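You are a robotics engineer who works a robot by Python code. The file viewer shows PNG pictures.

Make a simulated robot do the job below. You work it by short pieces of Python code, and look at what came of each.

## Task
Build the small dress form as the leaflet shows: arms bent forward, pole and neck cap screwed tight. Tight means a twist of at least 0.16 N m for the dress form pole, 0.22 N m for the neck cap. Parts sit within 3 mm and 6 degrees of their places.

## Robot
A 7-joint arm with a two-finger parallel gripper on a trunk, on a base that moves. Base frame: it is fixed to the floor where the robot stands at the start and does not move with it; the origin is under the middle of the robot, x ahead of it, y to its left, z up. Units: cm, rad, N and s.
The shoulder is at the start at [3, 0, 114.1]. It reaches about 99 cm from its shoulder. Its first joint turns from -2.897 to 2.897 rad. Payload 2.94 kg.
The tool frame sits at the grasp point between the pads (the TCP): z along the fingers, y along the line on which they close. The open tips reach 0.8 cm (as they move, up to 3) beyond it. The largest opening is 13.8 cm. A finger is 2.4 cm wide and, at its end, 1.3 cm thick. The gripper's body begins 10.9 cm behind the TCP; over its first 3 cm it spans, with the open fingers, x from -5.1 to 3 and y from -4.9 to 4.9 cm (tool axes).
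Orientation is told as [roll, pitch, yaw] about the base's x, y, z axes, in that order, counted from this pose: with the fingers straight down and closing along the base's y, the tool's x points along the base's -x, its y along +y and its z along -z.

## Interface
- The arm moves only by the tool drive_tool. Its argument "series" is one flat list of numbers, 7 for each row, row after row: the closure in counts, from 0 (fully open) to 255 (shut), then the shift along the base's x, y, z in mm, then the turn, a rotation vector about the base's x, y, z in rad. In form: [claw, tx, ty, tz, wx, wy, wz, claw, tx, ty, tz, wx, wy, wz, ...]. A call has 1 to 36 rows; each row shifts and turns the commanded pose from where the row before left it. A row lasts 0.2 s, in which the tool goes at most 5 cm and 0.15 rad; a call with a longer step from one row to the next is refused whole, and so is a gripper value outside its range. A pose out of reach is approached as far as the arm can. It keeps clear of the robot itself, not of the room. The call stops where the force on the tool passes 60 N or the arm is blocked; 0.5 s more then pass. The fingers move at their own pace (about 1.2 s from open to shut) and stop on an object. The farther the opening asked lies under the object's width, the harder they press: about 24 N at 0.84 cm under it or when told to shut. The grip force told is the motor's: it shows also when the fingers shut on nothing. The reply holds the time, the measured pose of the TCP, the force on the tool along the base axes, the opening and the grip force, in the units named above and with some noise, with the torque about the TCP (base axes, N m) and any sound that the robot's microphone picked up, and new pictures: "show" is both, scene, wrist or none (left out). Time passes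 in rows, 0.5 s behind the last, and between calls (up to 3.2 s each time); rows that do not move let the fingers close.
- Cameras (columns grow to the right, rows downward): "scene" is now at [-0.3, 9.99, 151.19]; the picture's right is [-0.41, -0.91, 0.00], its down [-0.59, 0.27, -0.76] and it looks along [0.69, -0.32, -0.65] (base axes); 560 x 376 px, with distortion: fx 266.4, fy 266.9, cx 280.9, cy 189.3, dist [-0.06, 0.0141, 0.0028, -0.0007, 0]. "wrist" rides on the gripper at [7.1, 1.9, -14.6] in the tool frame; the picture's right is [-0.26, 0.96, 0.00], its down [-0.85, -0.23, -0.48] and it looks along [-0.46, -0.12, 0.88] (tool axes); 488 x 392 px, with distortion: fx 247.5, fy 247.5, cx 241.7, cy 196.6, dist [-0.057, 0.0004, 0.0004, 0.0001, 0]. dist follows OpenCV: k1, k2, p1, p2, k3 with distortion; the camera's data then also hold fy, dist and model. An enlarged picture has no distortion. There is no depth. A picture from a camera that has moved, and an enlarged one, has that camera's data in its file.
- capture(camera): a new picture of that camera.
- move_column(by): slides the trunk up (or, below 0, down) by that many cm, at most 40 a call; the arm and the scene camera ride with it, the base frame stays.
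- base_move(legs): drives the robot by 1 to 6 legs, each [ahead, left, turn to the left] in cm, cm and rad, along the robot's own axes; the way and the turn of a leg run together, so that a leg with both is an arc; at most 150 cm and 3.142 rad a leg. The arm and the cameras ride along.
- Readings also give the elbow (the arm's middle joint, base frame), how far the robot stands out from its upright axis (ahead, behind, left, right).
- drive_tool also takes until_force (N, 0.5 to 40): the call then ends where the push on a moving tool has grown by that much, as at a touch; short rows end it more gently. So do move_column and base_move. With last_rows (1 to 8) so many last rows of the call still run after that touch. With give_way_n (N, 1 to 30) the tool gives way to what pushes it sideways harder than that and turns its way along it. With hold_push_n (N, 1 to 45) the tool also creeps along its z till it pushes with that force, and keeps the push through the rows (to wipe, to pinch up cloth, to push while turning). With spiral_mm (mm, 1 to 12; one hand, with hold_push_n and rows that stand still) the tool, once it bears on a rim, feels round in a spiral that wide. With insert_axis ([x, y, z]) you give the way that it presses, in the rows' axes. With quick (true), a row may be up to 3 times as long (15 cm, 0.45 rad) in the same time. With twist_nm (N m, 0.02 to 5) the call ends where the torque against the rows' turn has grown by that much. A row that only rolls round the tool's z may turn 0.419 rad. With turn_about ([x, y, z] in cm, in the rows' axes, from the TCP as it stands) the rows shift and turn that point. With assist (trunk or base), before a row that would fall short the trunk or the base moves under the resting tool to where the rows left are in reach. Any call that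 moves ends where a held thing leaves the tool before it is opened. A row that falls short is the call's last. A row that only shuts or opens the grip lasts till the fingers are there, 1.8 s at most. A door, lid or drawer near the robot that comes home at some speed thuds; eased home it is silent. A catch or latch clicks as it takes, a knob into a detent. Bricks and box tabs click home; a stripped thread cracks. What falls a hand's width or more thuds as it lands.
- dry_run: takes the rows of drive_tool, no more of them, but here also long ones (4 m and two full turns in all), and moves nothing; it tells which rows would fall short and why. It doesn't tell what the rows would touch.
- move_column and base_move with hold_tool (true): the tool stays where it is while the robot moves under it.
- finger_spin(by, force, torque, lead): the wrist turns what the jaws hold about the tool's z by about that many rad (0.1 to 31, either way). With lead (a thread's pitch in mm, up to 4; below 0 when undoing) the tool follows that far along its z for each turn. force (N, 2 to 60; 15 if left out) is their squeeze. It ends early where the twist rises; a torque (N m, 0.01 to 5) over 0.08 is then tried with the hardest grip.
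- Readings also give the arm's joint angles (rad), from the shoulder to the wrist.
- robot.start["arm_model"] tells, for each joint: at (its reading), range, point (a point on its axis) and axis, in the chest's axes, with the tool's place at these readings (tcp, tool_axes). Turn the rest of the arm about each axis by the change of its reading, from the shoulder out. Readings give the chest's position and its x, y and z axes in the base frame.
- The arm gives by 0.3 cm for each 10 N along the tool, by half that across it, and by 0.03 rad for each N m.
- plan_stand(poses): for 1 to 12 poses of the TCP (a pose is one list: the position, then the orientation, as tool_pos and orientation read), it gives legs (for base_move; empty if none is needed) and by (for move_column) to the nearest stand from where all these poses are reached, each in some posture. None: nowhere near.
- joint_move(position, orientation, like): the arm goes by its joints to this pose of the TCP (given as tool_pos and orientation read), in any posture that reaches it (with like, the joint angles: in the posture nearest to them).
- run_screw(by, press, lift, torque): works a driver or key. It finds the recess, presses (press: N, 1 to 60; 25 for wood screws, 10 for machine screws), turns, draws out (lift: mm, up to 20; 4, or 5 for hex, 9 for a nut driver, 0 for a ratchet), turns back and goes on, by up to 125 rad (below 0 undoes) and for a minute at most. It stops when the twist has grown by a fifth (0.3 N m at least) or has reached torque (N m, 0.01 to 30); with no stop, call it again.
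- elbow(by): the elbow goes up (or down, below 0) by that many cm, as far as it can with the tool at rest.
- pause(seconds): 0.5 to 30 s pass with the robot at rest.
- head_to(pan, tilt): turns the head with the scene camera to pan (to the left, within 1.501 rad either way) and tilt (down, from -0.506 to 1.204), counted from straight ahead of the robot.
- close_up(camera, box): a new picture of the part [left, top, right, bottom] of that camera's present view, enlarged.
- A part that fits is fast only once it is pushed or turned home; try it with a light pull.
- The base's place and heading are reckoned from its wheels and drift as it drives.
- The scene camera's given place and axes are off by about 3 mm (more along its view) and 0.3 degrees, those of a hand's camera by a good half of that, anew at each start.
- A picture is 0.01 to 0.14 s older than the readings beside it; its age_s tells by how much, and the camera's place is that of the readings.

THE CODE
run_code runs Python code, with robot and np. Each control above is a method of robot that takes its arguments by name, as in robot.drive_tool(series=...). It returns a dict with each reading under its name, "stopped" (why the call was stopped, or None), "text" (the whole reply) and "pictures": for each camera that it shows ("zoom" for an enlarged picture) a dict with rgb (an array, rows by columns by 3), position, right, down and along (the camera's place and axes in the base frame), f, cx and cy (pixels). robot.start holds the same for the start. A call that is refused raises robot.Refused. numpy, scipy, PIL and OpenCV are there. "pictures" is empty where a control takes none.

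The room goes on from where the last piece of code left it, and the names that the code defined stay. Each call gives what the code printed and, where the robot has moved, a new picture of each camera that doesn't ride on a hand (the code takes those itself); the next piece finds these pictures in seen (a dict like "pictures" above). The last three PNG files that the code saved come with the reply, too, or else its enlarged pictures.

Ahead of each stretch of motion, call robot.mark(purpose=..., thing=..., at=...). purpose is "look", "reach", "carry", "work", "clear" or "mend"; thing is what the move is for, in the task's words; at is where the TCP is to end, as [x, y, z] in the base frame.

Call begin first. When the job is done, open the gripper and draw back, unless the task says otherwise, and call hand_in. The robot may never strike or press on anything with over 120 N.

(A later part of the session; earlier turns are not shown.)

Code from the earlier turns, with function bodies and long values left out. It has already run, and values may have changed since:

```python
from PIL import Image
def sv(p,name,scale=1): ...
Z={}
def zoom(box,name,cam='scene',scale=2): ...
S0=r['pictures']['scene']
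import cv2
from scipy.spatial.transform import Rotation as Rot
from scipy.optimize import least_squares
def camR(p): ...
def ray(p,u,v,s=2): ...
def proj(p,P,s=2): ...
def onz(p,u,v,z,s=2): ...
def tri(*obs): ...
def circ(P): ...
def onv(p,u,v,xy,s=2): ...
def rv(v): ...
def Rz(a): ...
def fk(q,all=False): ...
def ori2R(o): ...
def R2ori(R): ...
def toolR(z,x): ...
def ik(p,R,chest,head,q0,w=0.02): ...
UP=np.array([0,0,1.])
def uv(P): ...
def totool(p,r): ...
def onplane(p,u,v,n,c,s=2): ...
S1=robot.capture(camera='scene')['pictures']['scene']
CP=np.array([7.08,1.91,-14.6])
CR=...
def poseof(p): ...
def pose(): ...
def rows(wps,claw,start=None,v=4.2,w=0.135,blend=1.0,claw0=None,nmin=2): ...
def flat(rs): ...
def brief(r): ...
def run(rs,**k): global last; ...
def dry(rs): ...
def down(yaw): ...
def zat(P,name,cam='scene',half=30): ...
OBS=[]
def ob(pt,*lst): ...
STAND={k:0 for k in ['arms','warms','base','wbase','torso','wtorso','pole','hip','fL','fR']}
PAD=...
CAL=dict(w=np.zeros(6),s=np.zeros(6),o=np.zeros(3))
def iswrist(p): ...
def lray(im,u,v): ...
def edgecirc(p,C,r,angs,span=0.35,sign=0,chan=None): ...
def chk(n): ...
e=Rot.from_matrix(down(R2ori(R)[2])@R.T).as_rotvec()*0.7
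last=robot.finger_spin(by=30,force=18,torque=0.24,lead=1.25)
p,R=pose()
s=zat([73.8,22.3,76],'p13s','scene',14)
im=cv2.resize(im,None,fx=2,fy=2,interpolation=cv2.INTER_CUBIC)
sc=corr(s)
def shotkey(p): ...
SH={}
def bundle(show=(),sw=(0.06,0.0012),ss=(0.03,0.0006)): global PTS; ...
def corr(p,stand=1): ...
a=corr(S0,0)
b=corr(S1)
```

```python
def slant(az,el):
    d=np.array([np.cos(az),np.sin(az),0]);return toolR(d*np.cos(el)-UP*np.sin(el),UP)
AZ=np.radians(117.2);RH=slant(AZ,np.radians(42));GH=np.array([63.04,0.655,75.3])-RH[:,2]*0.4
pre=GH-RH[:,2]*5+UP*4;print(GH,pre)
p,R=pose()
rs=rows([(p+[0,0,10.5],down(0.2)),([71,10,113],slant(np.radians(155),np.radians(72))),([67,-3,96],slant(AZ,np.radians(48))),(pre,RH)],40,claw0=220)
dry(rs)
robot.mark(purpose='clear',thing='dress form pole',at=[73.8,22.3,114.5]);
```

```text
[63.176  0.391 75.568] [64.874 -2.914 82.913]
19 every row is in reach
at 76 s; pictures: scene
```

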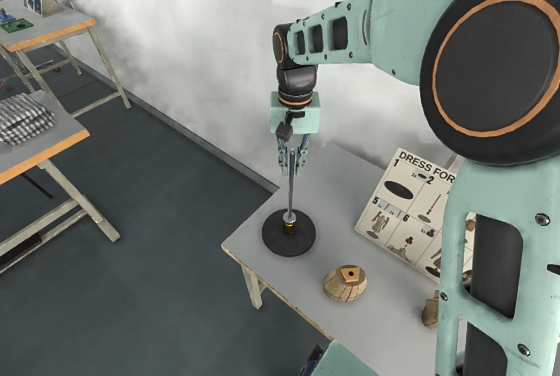

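```python
run(rows([(p+[0,0,10],down(0.05))],150,claw0=205))
zat([73.85,22.27,107],'p14w','wrist',60)
robot.mark(purpose='reach',thing='dress form hip',at=[float(x) for x in GH])
run(rows([([71,10,113],slant(np.radians(150),np.radians(72))),([67,-3,96],slant(AZ,np.radians(48))),(pre,RH)],55,claw0=120))
zat([63.04,0.655,80],'h15s','scene',45);zoom([60,40,430,337],'h15w','wrist')
```

```text
clock: 77.3 | tool_pos: [73.65, 22.23, 114.15] | orientation: [0.003, 0.003, 0.05] | wrist_force: [0.3, 0.4, 0.8] | ft_torque: [-0.04, 0.0, 0.0] | grip_width: 5.7 | gripper_force: 0.0 | joint angles: [-0.88, 0.454, 0.119, 1.318, -0.049, 1.374, 0.681] | elbow: [47.64, -0.99, 144.8] | joints allow a turn about the tool's z of: [2.443, -4.189] | trunk travel left (down, up): [-36.1, 9.2] | chest position: [29.52, -11.45, 114.12] | stopped: None
   pose [ 73.684  22.287 114.253] [0.002 0.003 0.047]
clock: 80.8 | tool_pos: [64.94, -2.85, 82.94] | orientation: [0.02, 0.839, -1.079] | wrist_force: [5.3, 1.3, 6.8] | ft_torque: [0.25, -0.35, -0.15] | grip_width: 11.0 | gripper_force: 4.4 | joint angles: [-0.105, 0.89, -0.051, 1.986, 0.792, 1.042, 0.195] | elbow: [62.23, -17.31, 133.85] | joints allow a turn about the tool's z of: [3.142, -4.712] | trunk travel left (down, up): [-36.1, 9.2] | chest position: [29.53, -11.46, 114.13] | stopped: None
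   pose [65.256 -2.83  82.987] [ 0.021  0.838 -1.082]
at 81 s; pictures: scene, p14w.png, h15s.png, h15w.png
```

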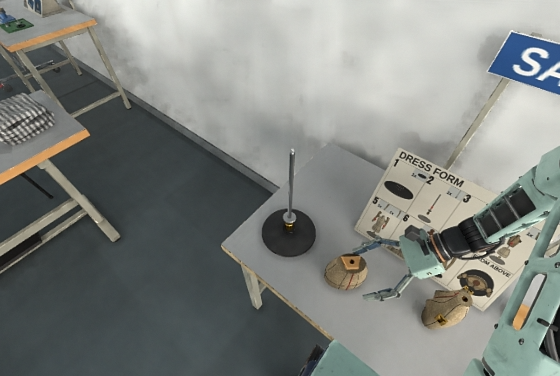

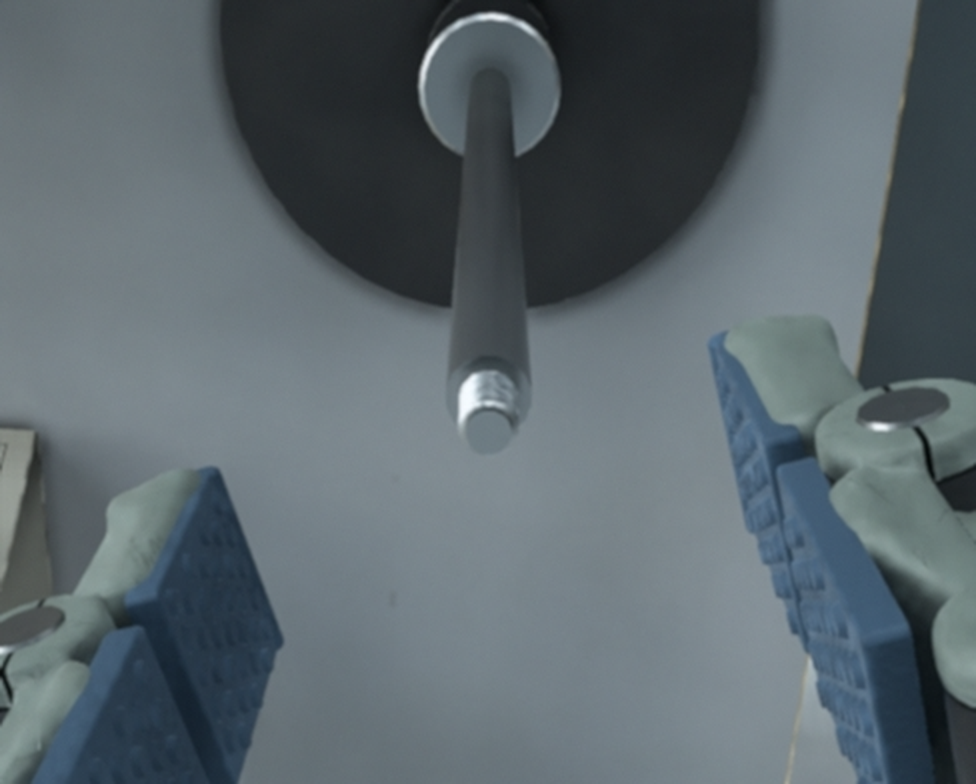

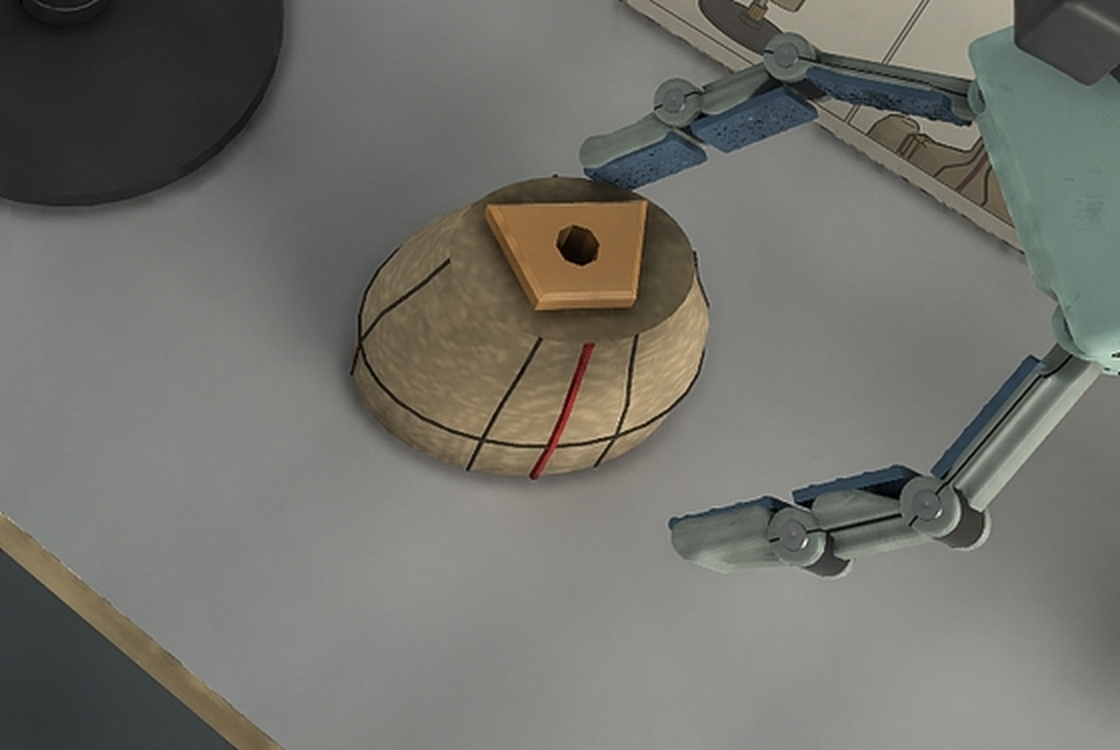

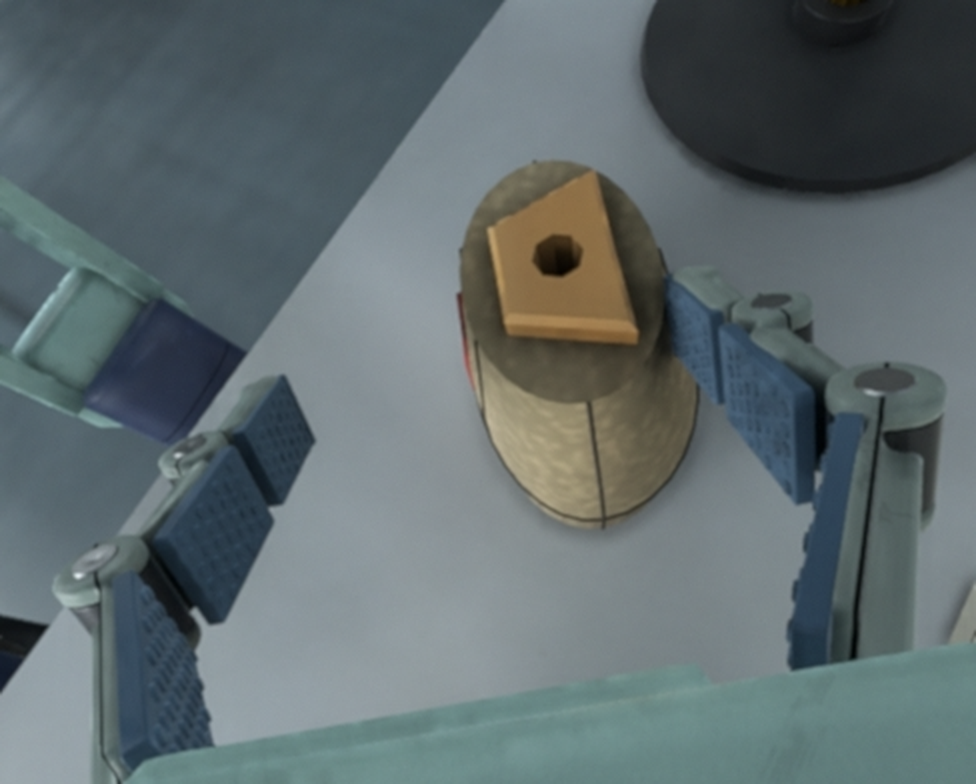

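```python
p,R=pose();print(p,R2ori(R))
def overlay(z,P,name,col=(255,0,0)):
    im=cv2.resize(z['rgb'],None,fx=2,fy=2,interpolation=cv2.INTER_CUBIC)
    for u,v in proj(corr(z),P):
        if abs(u)<5000 and abs(v)<5000:cv2.circle(im,(int(round(u)),int(round(v))),2,col,-1)
    Image.fromarray(im).save(name+'.png')
P=[p+R@np.array([x,y,1.6]) for x in(-1.2,1.2) for y in (-5.5,5.5)]+[p]+[PTS[k] for k in ('hiphole','hiptl','hiptr','hiptb','hipredt','hipredb','neck','slotbl')]
z=zoom([310,190,490,340],'d1');overlay(z,P,'d1')
z=zoom([60,40,430,337],'d2','wrist');overlay(z,P,'d2');print(z['age_s'],Z['h15w']['age_s'],Z['h15w']['position'],z['position'])
```

```text
[65.256 -2.83  82.987] [ 0.021  0.838 -1.082]
0.036 0.036 [69.56 -7.5  98.04] [69.56 -7.5  98.04]
at 81 s; pictures: d1.png, d2.png
```

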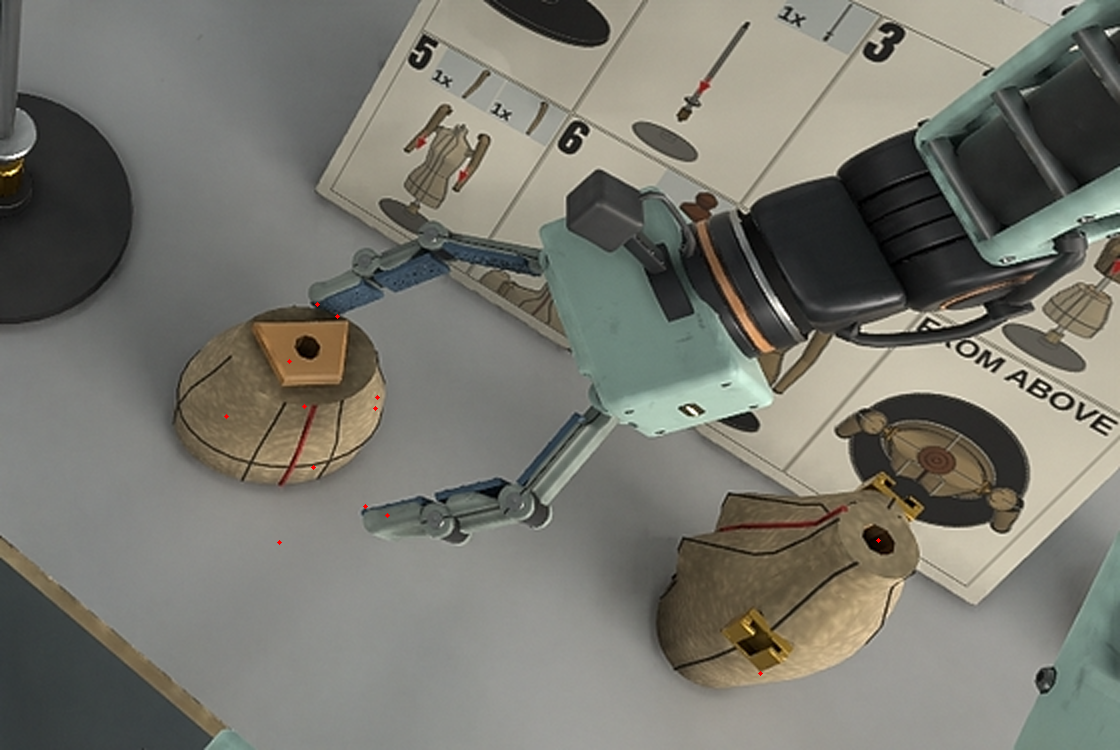

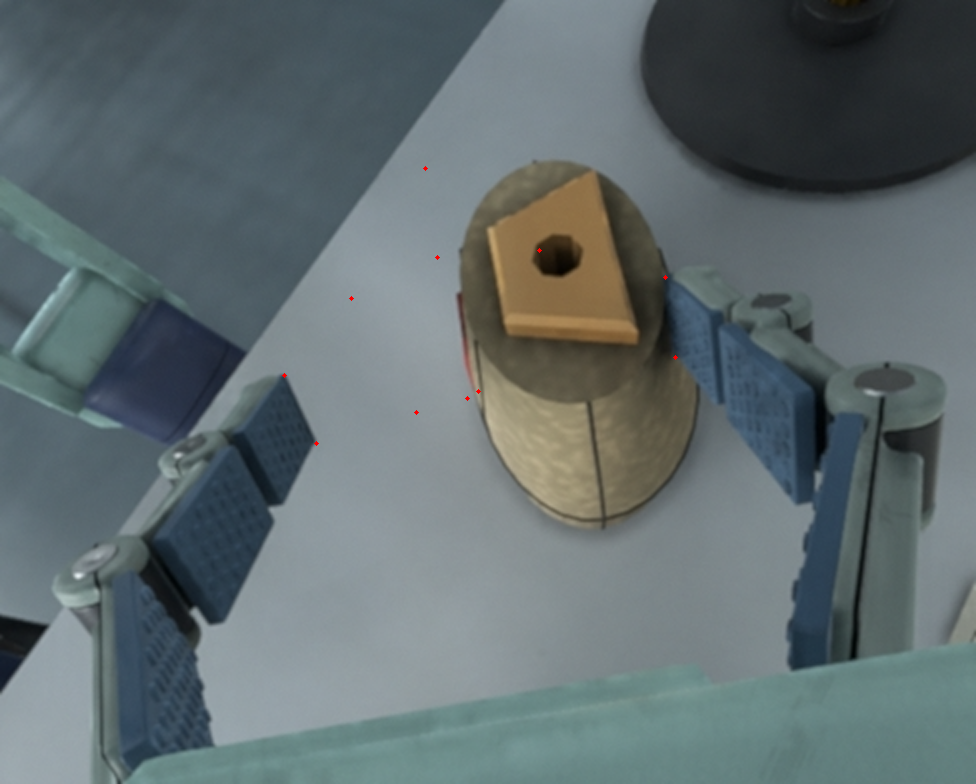

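```python
s=corr(zat([66,2,79],'h16s','scene',31));w=corr(zat([66,2,81],'h16w','wrist',80))
```

```text
at 81 s; pictures: h16s.png, h16w.png
```

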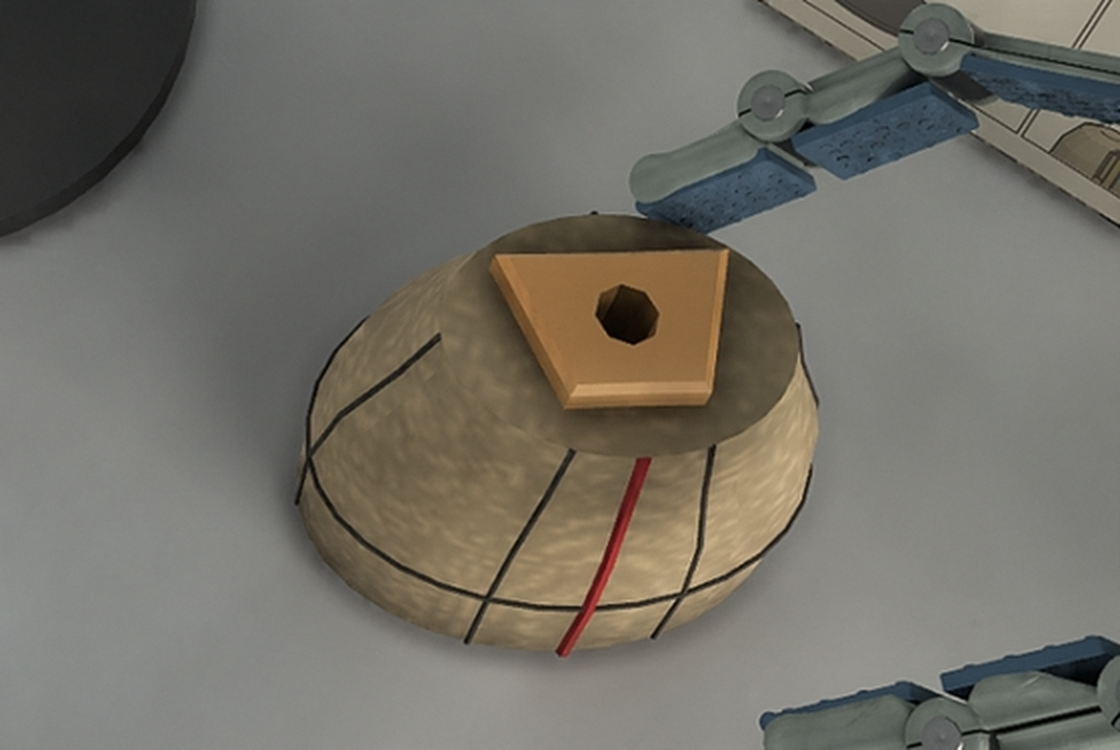

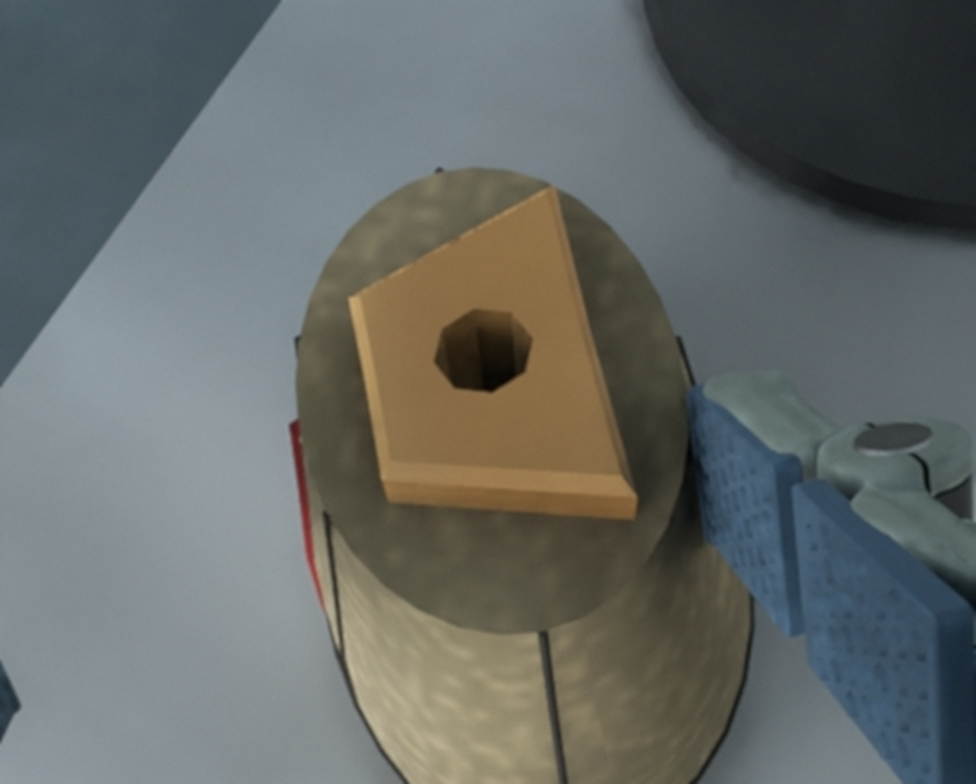

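```python
for n,a,b,z in [('hole',(628,315),(484,350),83.34),('tl',(439,336),(440,170),82.43),('tr',(798,324),(544,633),82.43),('tb',(595,213),(680,339),82.43),('rt',(644,458),(294,426),82.43)]:
    print(n,tri((s,*a),(w,*b)),onz(s,*a,z),onz(w,*b,z))
print(onz(s,563,655,72.3))
ob('top13',('p14w',488,431));ob('col13',('p14w',489,88))
```

```text
hole (array([66.347,  1.298, 83.291]), array([0.051, 0.051])) [66.281  1.267 83.34 ] [66.388  1.313 83.34 ]
tl (array([64.607,  4.965, 82.385]), array([0.047, 0.047])) [64.546  4.935 82.43 ] [64.649  4.971 82.43 ]
tr (array([68.106, -2.337, 82.41 ]), array([0.024, 0.024])) [68.079 -2.352 82.43 ] [68.122 -2.324 82.43 ]
tb (array([68.914,  2.527, 82.398]), array([0.047, 0.047])) [68.854  2.502 82.43 ] [68.949  2.544 82.43 ]
rt (array([63.671,  0.058, 82.432]), array([0.014, 0.014])) [63.663  0.046 82.43 ] [63.678  0.071 82.43 ]
[62.785 -0.395 72.3  ]
at 81 s; pictures: none, as the robot has not moved
```

```python
AZ=np.radians(115.6);RH=slant(AZ,np.radians(42));GH=np.array([66.33,1.3,75.3])-RH[:,2]*0.4
robot.mark(purpose='mend',thing='dress form hip',at=[float(x) for x in GH])
st0=(np.array([64.9,-2.9,82.85]),slant(np.radians(117.2),np.radians(42)))
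rs=rows([(GH-RH[:,2]*5+UP*4.2,RH),(GH,RH)],50,start=st0,v=3,blend=0.7);dry(rs);run(rs)
s=corr(zat([66,2,79],'h17s','scene',36));w=corr(zoom([60,20,430,317],'h17w','wrist'));print(GH,R2ori(RH))
```

```text
6 every row is in reach
clock: 82.4 | tool_pos: [66.49, 1.1, 75.45] | orientation: [0.001, 0.837, -1.119] | wrist_force: [-0.4, -0.3, -0.4] | ft_torque: [-0.02, 0.01, -0.03] | grip_width: 11.13 | gripper_force: 0.0 | joint angles: [-0.136, 1.096, 0.017, 1.871, 0.874, 0.93, 0.192] | elbow: [65.95, -16.46, 127.65] | joints allow a turn about the tool's z of: [2.967, -4.712] | trunk travel left (down, up): [-36.1, 9.2] | chest position: [29.53, -11.46, 114.12] | stopped: None
   pose [66.52   1.18  75.449] [ 0.001  0.838 -1.119]
[66.458  1.032 75.568] [-0.     0.838 -1.124]
at 82 s; pictures: scene, h17s.png, h17w.png
```

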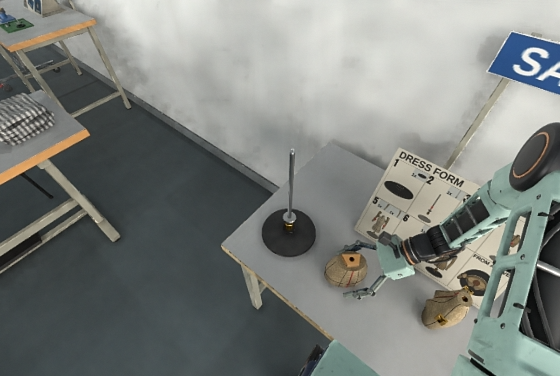

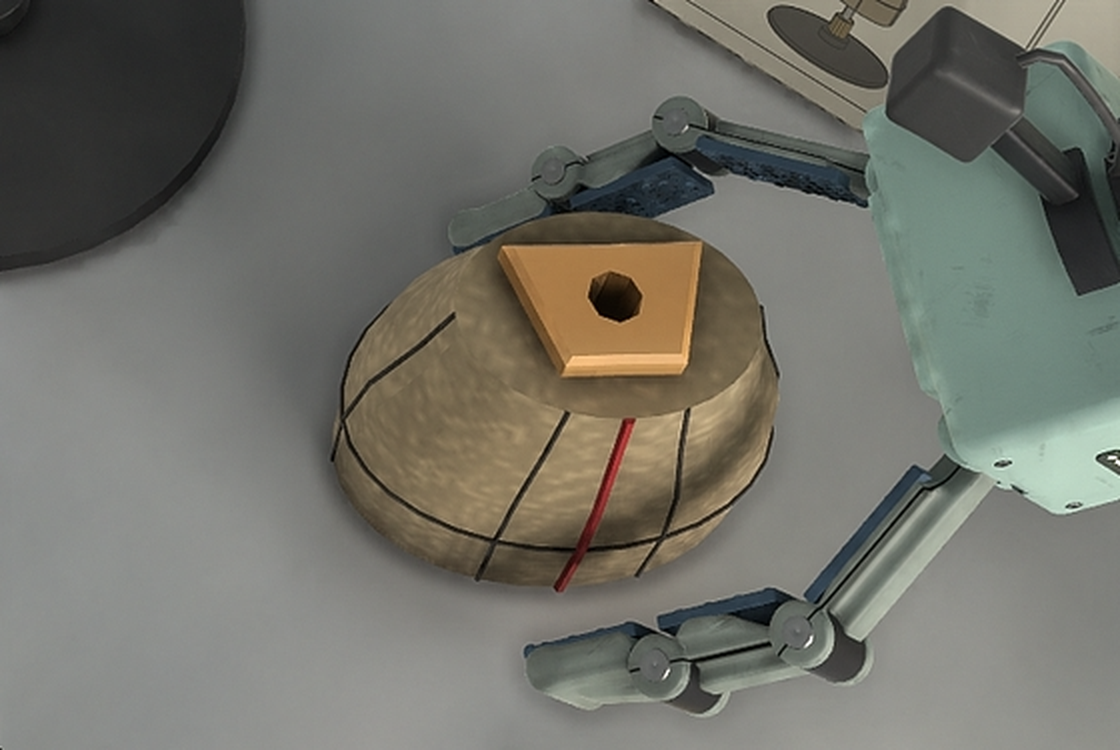

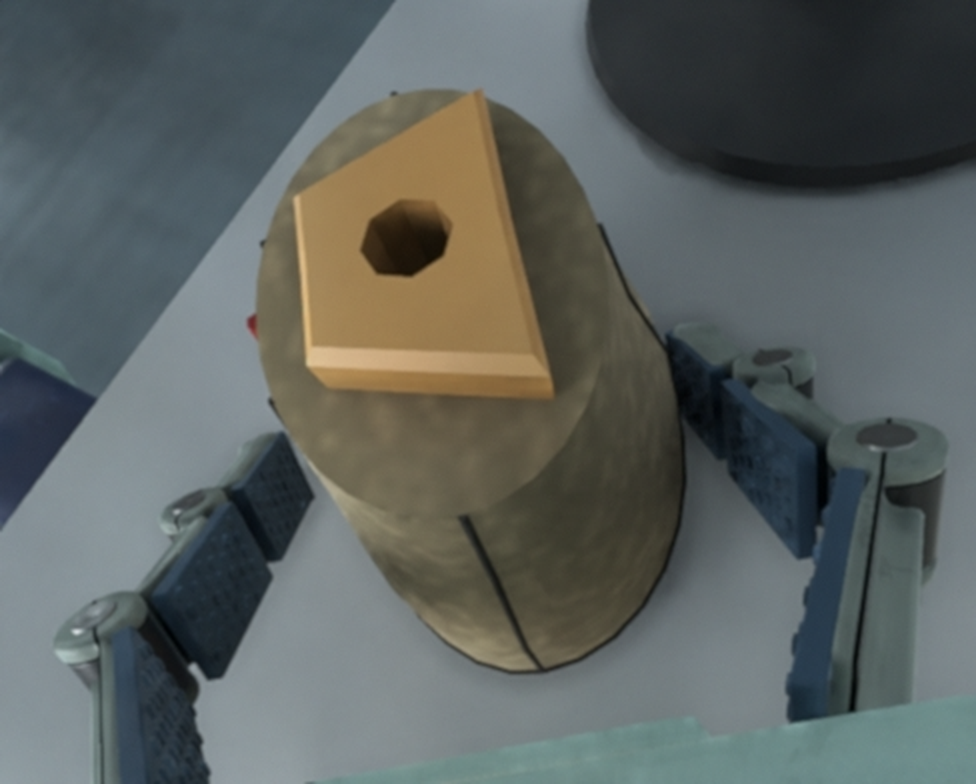

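```python
c=tri((s,615,297),(w,407,237));print(c)
ax=np.array([np.cos(AZ),np.sin(AZ),0]);ay=RH[:,1];print(ay)
for q in [(665,345),(686,470),(660,570),(600,645),(542,670),(470,660),(410,610)]:
    d=onz(w,*q,75.35)-c[0];print(q,d@ax,d@ay)
for q in [(344,419),(495,540),(580,550),(663,535)]:
    d=onz(s,*q,75.35)-c[0];print(q,d@ax,d@ay)
p,R=pose();print((p-c[0])@ax,(p-c[0])@ay)
```

```text
(array([66.959,  1.515, 83.372]), array([0.071, 0.071]))
[0.902 0.432 0.   ]
(665, 345) 1.497534022324329 4.8903129957123745
(686, 470) -1.9976167410672405 4.448272894298229
(660, 570) -4.258832181033338 3.1932801674982065
(600, 645) -5.670381306984902 1.4176162308705114
(542, 670) -5.9763644815069 -0.026873935383844028
(470, 660) -5.4501828591680574 -1.687087917368384
(410, 610) -3.991495939690572 -3.0051603368519544
(344, 419) 5.945146606322995 0.013344749467313162
(495, 540) 2.2674454949479306 -3.503586754943588
(580, 550) -0.01014937665690999 -3.845570540890758
(663, 535) -2.3649287760600712 -3.5068477971836276
-0.11291194691790428 -0.5414358400603845
at 82 s; pictures: none, as the robot has not moved
```

```python
d=(ay*1.12-ax*0.15+UP*0.1)*10
robot.mark(purpose='reach',thing='dress form hip',at=[float(x) for x in p+d/10])
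run([[62,*(d*.5),0,0,0],[75,*(d*.5),0,0,0],[90,0,0,0,0,0,0],[125,0,0,0,0,0,0],[125,0,0,0,0,0,0]])
s=corr(zat([66,2,79],'h18s','scene',36));w=corr(zoom([60,20,430,317],'h18w','wrist'))
```

```text
clock: 84.3 | tool_pos: [67.43, 1.3, 75.58] | orientation: [-0.001, 0.837, -1.121] | wrist_force: [-0.4, -1.4, 0.9] | mean force: [-0.37, -0.45, 0.58] | ft_torque: [0.01, -0.01, -0.04] | grip_width: 8.31 | gripper_force: 24.1 | joint angles: [-0.148, 1.1, 0.014, 1.836, 0.867, 0.949, 0.222] | elbow: [65.89, -16.29, 127.4] | joints allow a turn about the tool's z of: [2.967, -4.712] | trunk travel left (down, up): [-36.1, 9.2] | chest position: [29.52, -11.46, 114.12] | stopped: None
   pose [67.491  1.214 75.615] [-0.004  0.838 -1.123]
at 84 s; pictures: scene, h18s.png, h18w.png
```

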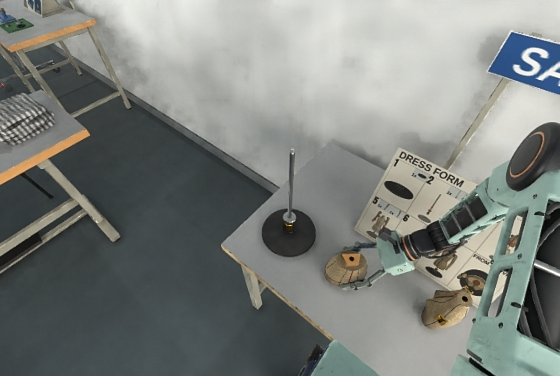

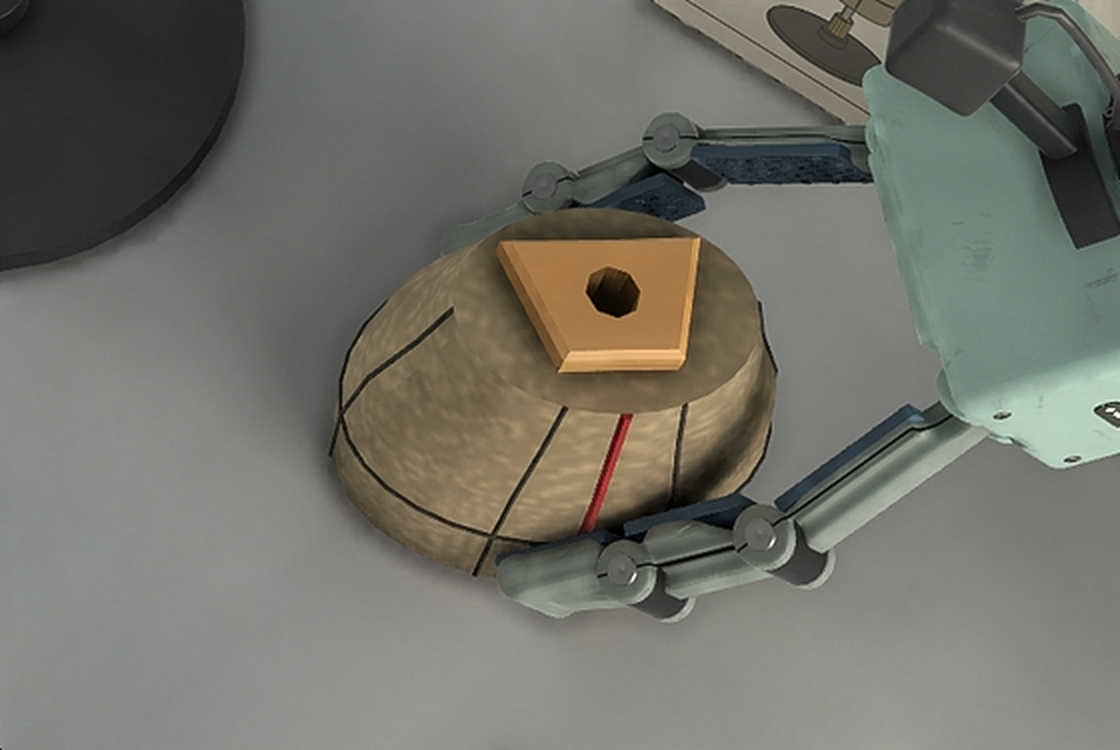

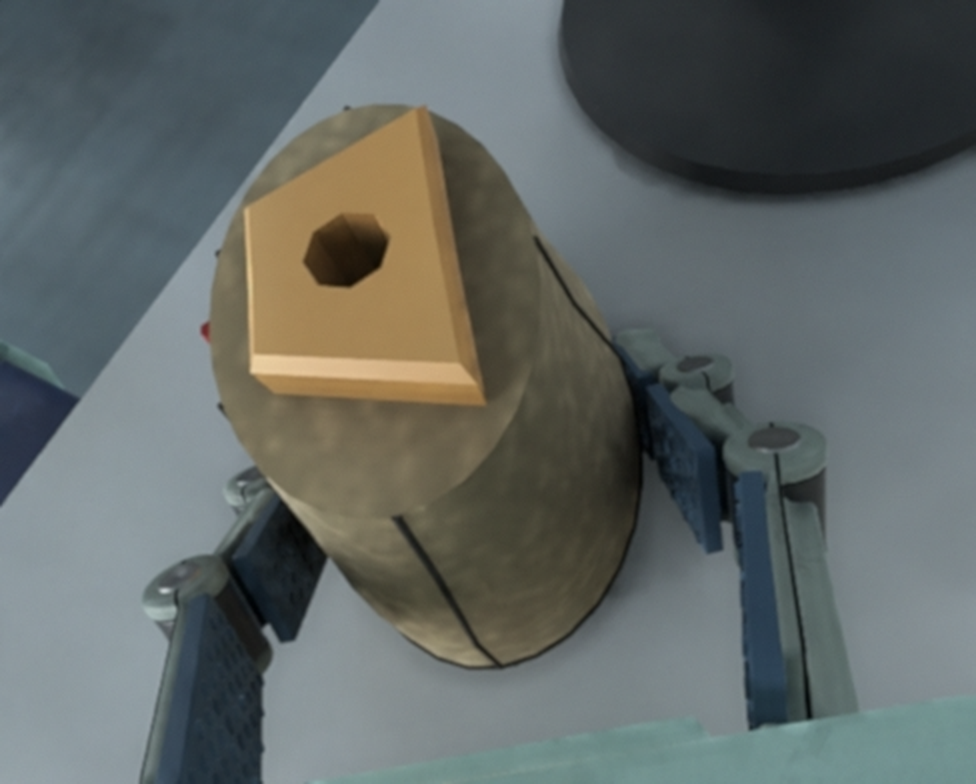

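```python
p,R=pose();c=tri((s,613,292),(w,346,250));print(c)
bundle(show=('top13','col13','hole'))
POLE=np.array([73.85,22.28,0])
off=c[0]-p;tg=POLE-[off[0],off[1],0]+UP*113.9;print(off,tg)
rs=rows([(p+[0,0,12],RH),([68.5,4.5,108],RH),([70.5,11,116],RH),(tg+UP*1.5,RH),(tg,RH)],125);dry(rs)
robot.mark(purpose='carry',thing='dress form hip',at=[float(tg[0]),float(tg[1]),84.6])
run(rs)
s=corr(zat([73.85,22.28,113],'h19s','scene',52));w=corr(zoom([60,20,430,317],'h19w','wrist'))
```

```text
(array([66.995,  1.49 , 83.35 ]), array([0.06, 0.06]))
cost 58.741495525083934 n 160
w [0.093 0.101 0.131] [-2.818 -3.747  1.308] sd [0.027 0.047 0.11 ] [1.253 1.32  1.181]
s [-0.03  -0.33   0.005] [ 1.046 -0.279 -1.529] sd [0.096 0.141 0.108] [1.73  1.426 1.077]
col13 [73.776 22.276 81.175] [0.096 0.06  0.249] [0.1, 0.2, 0.1]
hole [73.897 22.315 74.872] [0.115 0.084 0.193] [0.7, 0.5, 0.1, 0.4]
top13 [ 73.801  22.286 109.166] [0.093 0.042 0.167] [0.3, 0.2, 0.1]
[-0.496  0.276  7.735] [ 74.346  22.004 113.9  ]
16 every row is in reach
clock: 87.9 | tool_pos: [74.4, 22.22, 113.9] | orientation: [0.004, 0.84, -1.12] | wrist_force: [-0.2, 0.0, -1.6] | ft_torque: [0.0, -0.04, -0.01] | grip_width: 8.31 | gripper_force: 24.0 | joint angles: [-0.518, 0.497, 0.077, 1.524, 0.82, 1.351, 1.161] | elbow: [51.89, -6.64, 144.26] | joints allow a turn about the tool's z of: [1.92, -5.411] | trunk travel left (down, up): [-36.1, 9.2] | chest position: [29.54, -11.45, 114.15] | stopped: None
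   pose [ 74.441  22.259 113.928] [ 0.004  0.84  -1.122]
at 88 s; pictures: scene, h19s.png, h19w.png
```

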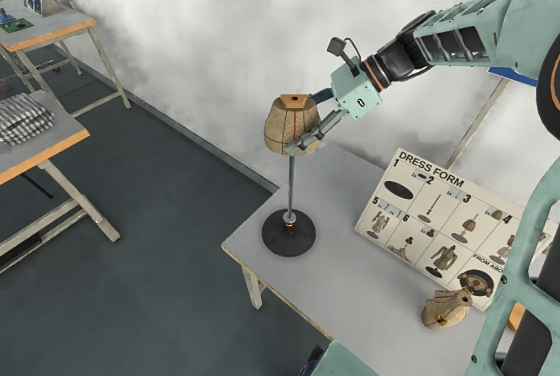

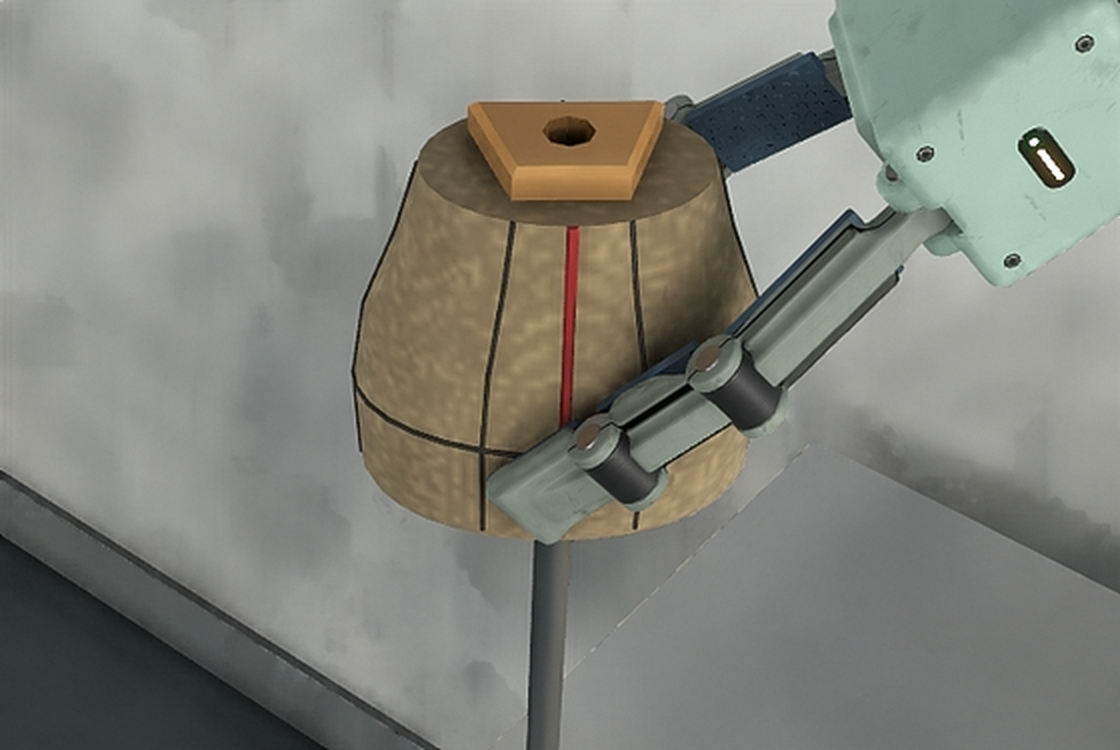

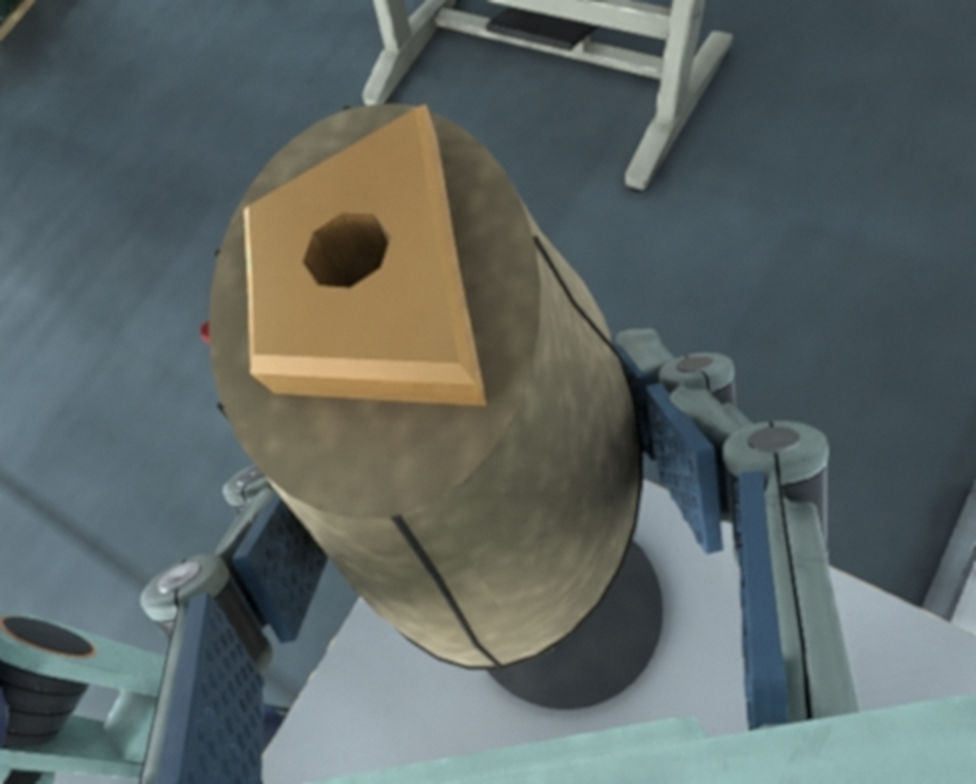

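```python
c=tri((s,569,130),(w,346,250));print(c)
los=POLE-s['position'];los[2]=0;los/=np.linalg.norm(los);lat=np.cross(UP,los)
for n,im,q in [('pole',s,(551,560)),('pole',s,(545,740)),('top',corr(Z['g13s']),(558,358)),('hole',s,(569,130))]:
    P=onplane(im,*q,los,POLE@los);print(n,P,(P-POLE)@lat)
for n,q,d in [('red t',(573,229),-2.93),('red m',(566,420),-3.75),('l',(483,529),-3.5),('r',(636,527),-3.5)]:
    P=onplane(s,*q,ay,c[0]@ay+d);print(n,P,(P-POLE)@ax)
print((c[0]-POLE)@ax,(c[0]-POLE)@ay)
```

```text
(array([ 73.958,  22.399, 121.765]), array([0.024, 0.024]))
pole [ 73.837  22.314 106.129] 0.03618217469108401
pole [73.868 22.231 96.935] -0.052321951448998816
top [ 73.843  22.298 109.114] 0.019372049270632415
hole [ 73.818  22.366 121.874] 0.09193397846420824
red t [ 71.291  21.186 120.798] 0.11937183442566543
red m [ 70.548  20.837 115.15 ] 0.12563054347285232
l [ 69.791  22.996 110.814] 2.3997310267788774
r [ 71.755  18.898 110.765] -2.1449294104105365
0.060689657803352025 0.14916472726758642
at 88 s; pictures: none, as the robot has not moved
```

```python
d=-1.0*ax-1.3*ay
run([[125,d[0],d[1],-4,0,0,0]]+[[125,0,0,-4,0,0,0]]*13,until_force=4)
s=corr(zat([73.85,22.28,110],'h20s','scene',52))
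```

```text
clock: 91.1 | tool_pos: [74.48, 22.09, 108.39] | orientation: [0.004, 0.84, -1.12] | wrist_force: [-0.9, 0.8, -1.3] | ft_torque: [-0.01, 0.01, 0.0] | grip_width: 8.31 | gripper_force: 23.8 | joint angles: [-0.508, 0.559, 0.087, 1.595, 0.836, 1.26, 1.058] | elbow: [53.86, -6.64, 142.86] | joints allow a turn about the tool's z of: [2.094, -5.411] | trunk travel left (down, up): [-36.1, 9.2] | chest position: [29.54, -11.44, 114.15] | stopped: None
   pose [ 74.543  22.077 108.211] [ 0.005  0.839 -1.12 ]
at 91 s; pictures: scene, h20s.png
```

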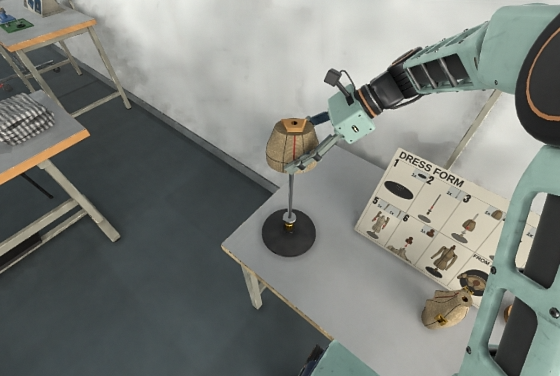

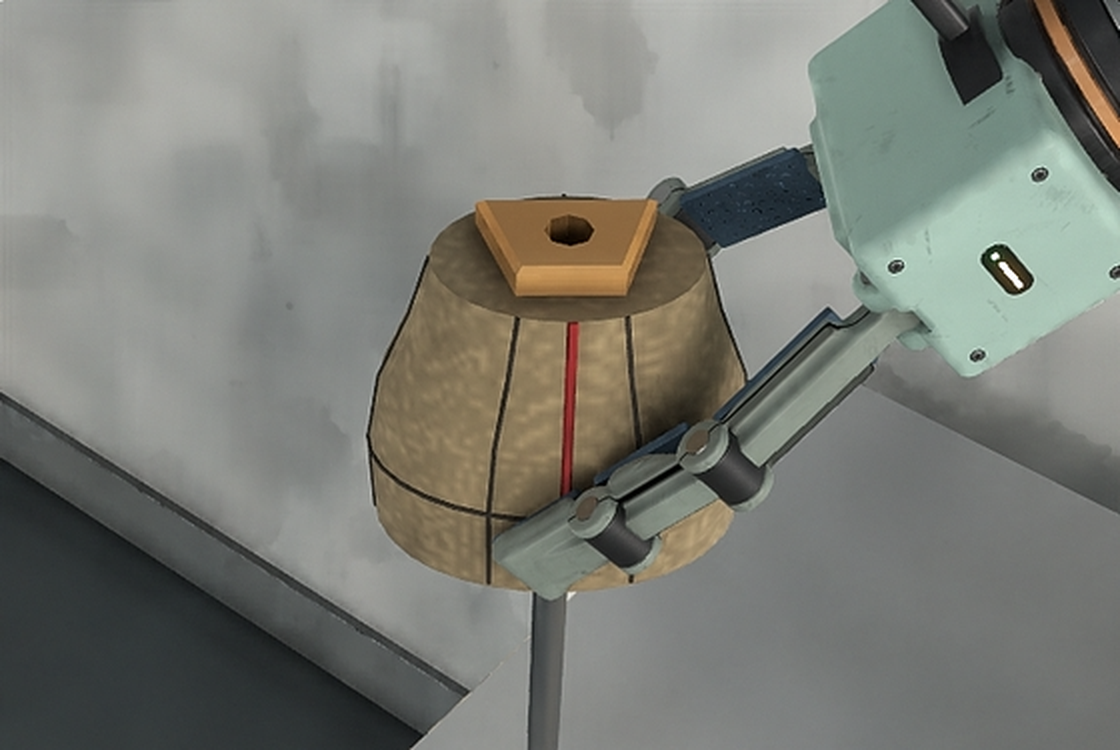

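```python
run([[125,-0.8,0,-20,0,0,0]]+[[125,0,0,-20,0,0,0]]*10+[[125,0,0,-3,0,0,0]]*8,until_force=6)
s=corr(zat([73.85,22.28,90],'h21s','scene',62));w=corr(zoom([60,20,430,317],'h21w','wrist'))
```

```text
clock: 101.9 | tool_pos: [74.27, 22.02, 84.92] | orientation: [0.004, 0.84, -1.12] | wrist_force: [0.5, 0.1, -0.2] | ft_torque: [0.0, 0.04, -0.03] | grip_width: 8.31 | gripper_force: 23.2 | joint angles: [-0.483, 0.99, 0.122, 1.609, 0.941, 0.963, 0.691] | elbow: [63.85, -4.79, 130.99] | joints allow a turn about the tool's z of: [2.443, -5.061] | trunk travel left (down, up): [-36.2, 9.2] | chest position: [29.53, -11.46, 114.16] | stopped in row 18: the force on the tool changed by as much as was asked; the commanded pose now lies on the row's line, as far along as the tool got | stopped: stopped in row 18: the force on the tool changed by as much as was asked; the commanded pose now lies on the row's line, as far along as the tool got
   pose [74.411 22.155 84.911] [ 0.003  0.839 -1.124]
at 102 s; pictures: scene, h21s.png, h21w.png
```

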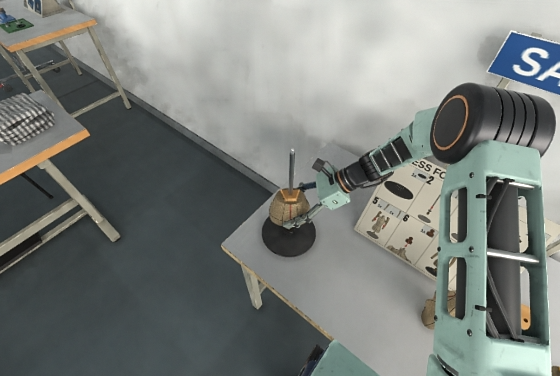

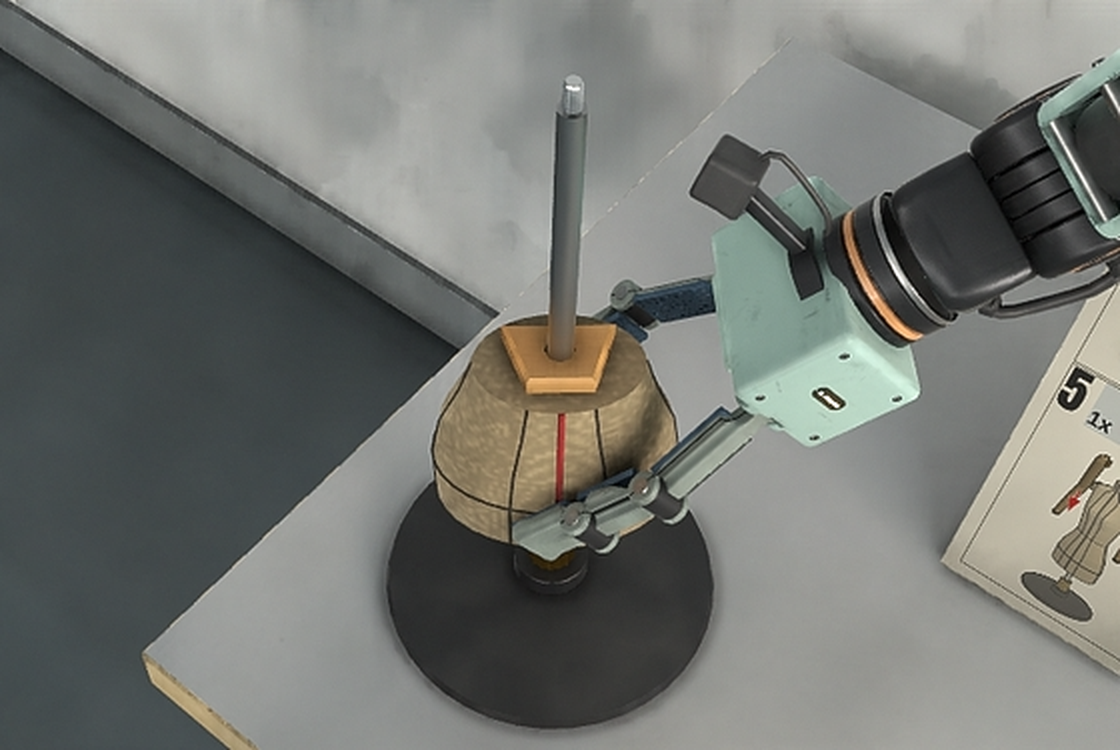

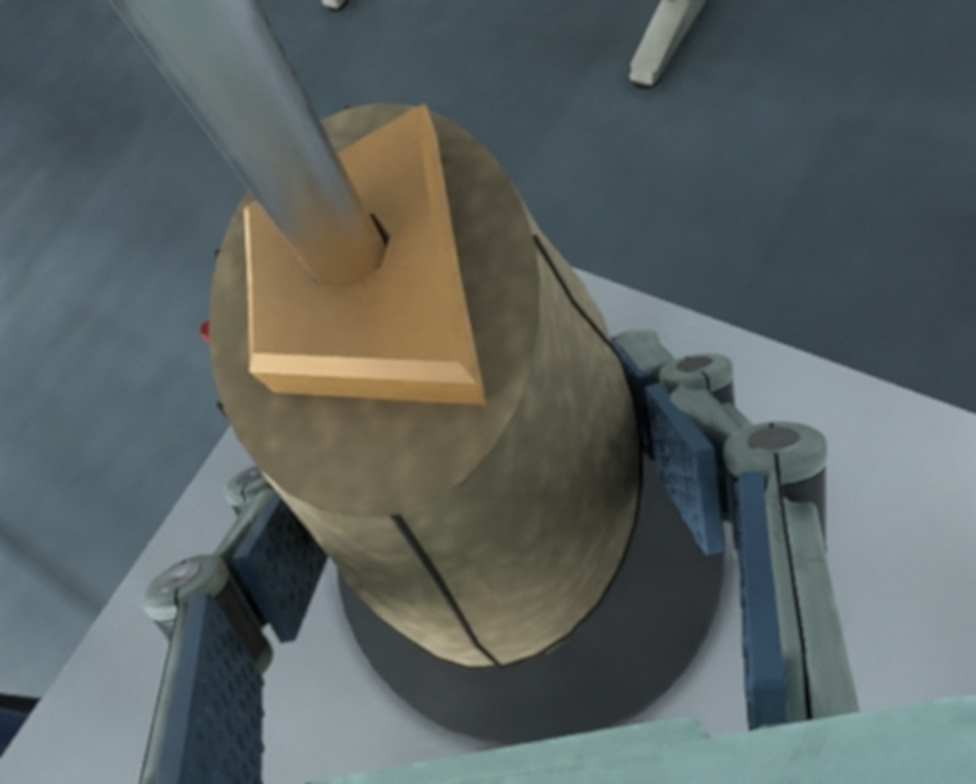

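```python
p,R=pose()
robot.mark(purpose='clear',thing='dress form hip',at=[float(x) for x in p-ax*9+UP*9])
run([[75,0,0,0,0,0,0]]+rows([(p-ax*9+UP*9,RH)],70))
s=corr(zat([73.85,22.28,89],'h22s','scene',32));w=corr(zat([73.85,22.28,91],'h22w','wrist',80))
zat(PTS['neck']-UP*5,'t22s','scene',36);overlay(Z['t22s'],[PTS[k] for k in ('neck','neckred','slotbl','slotbr','tsb')],'t22s')
```

```text
clock: 103.8 | tool_pos: [78.24, 13.9, 93.9] | orientation: [0.008, 0.838, -1.115] | wrist_force: [0.2, -0.1, -0.6] | ft_torque: [-0.01, -0.02, 0.01] | grip_width: 10.06 | gripper_force: 0.0 | joint angles: [-0.374, 0.836, 0.054, 1.571, 0.822, 1.192, 0.766] | elbow: [61.19, -8.81, 135.67] | joints allow a turn about the tool's z of: [2.443, -5.061] | trunk travel left (down, up): [-36.2, 9.2] | chest position: [29.54, -11.44, 114.16] | stopped: None
   pose [78.205 14.069 93.894] [ 0.005  0.835 -1.119]
at 104 s; pictures: scene, h22s.png, h22w.png, t22s.png
```

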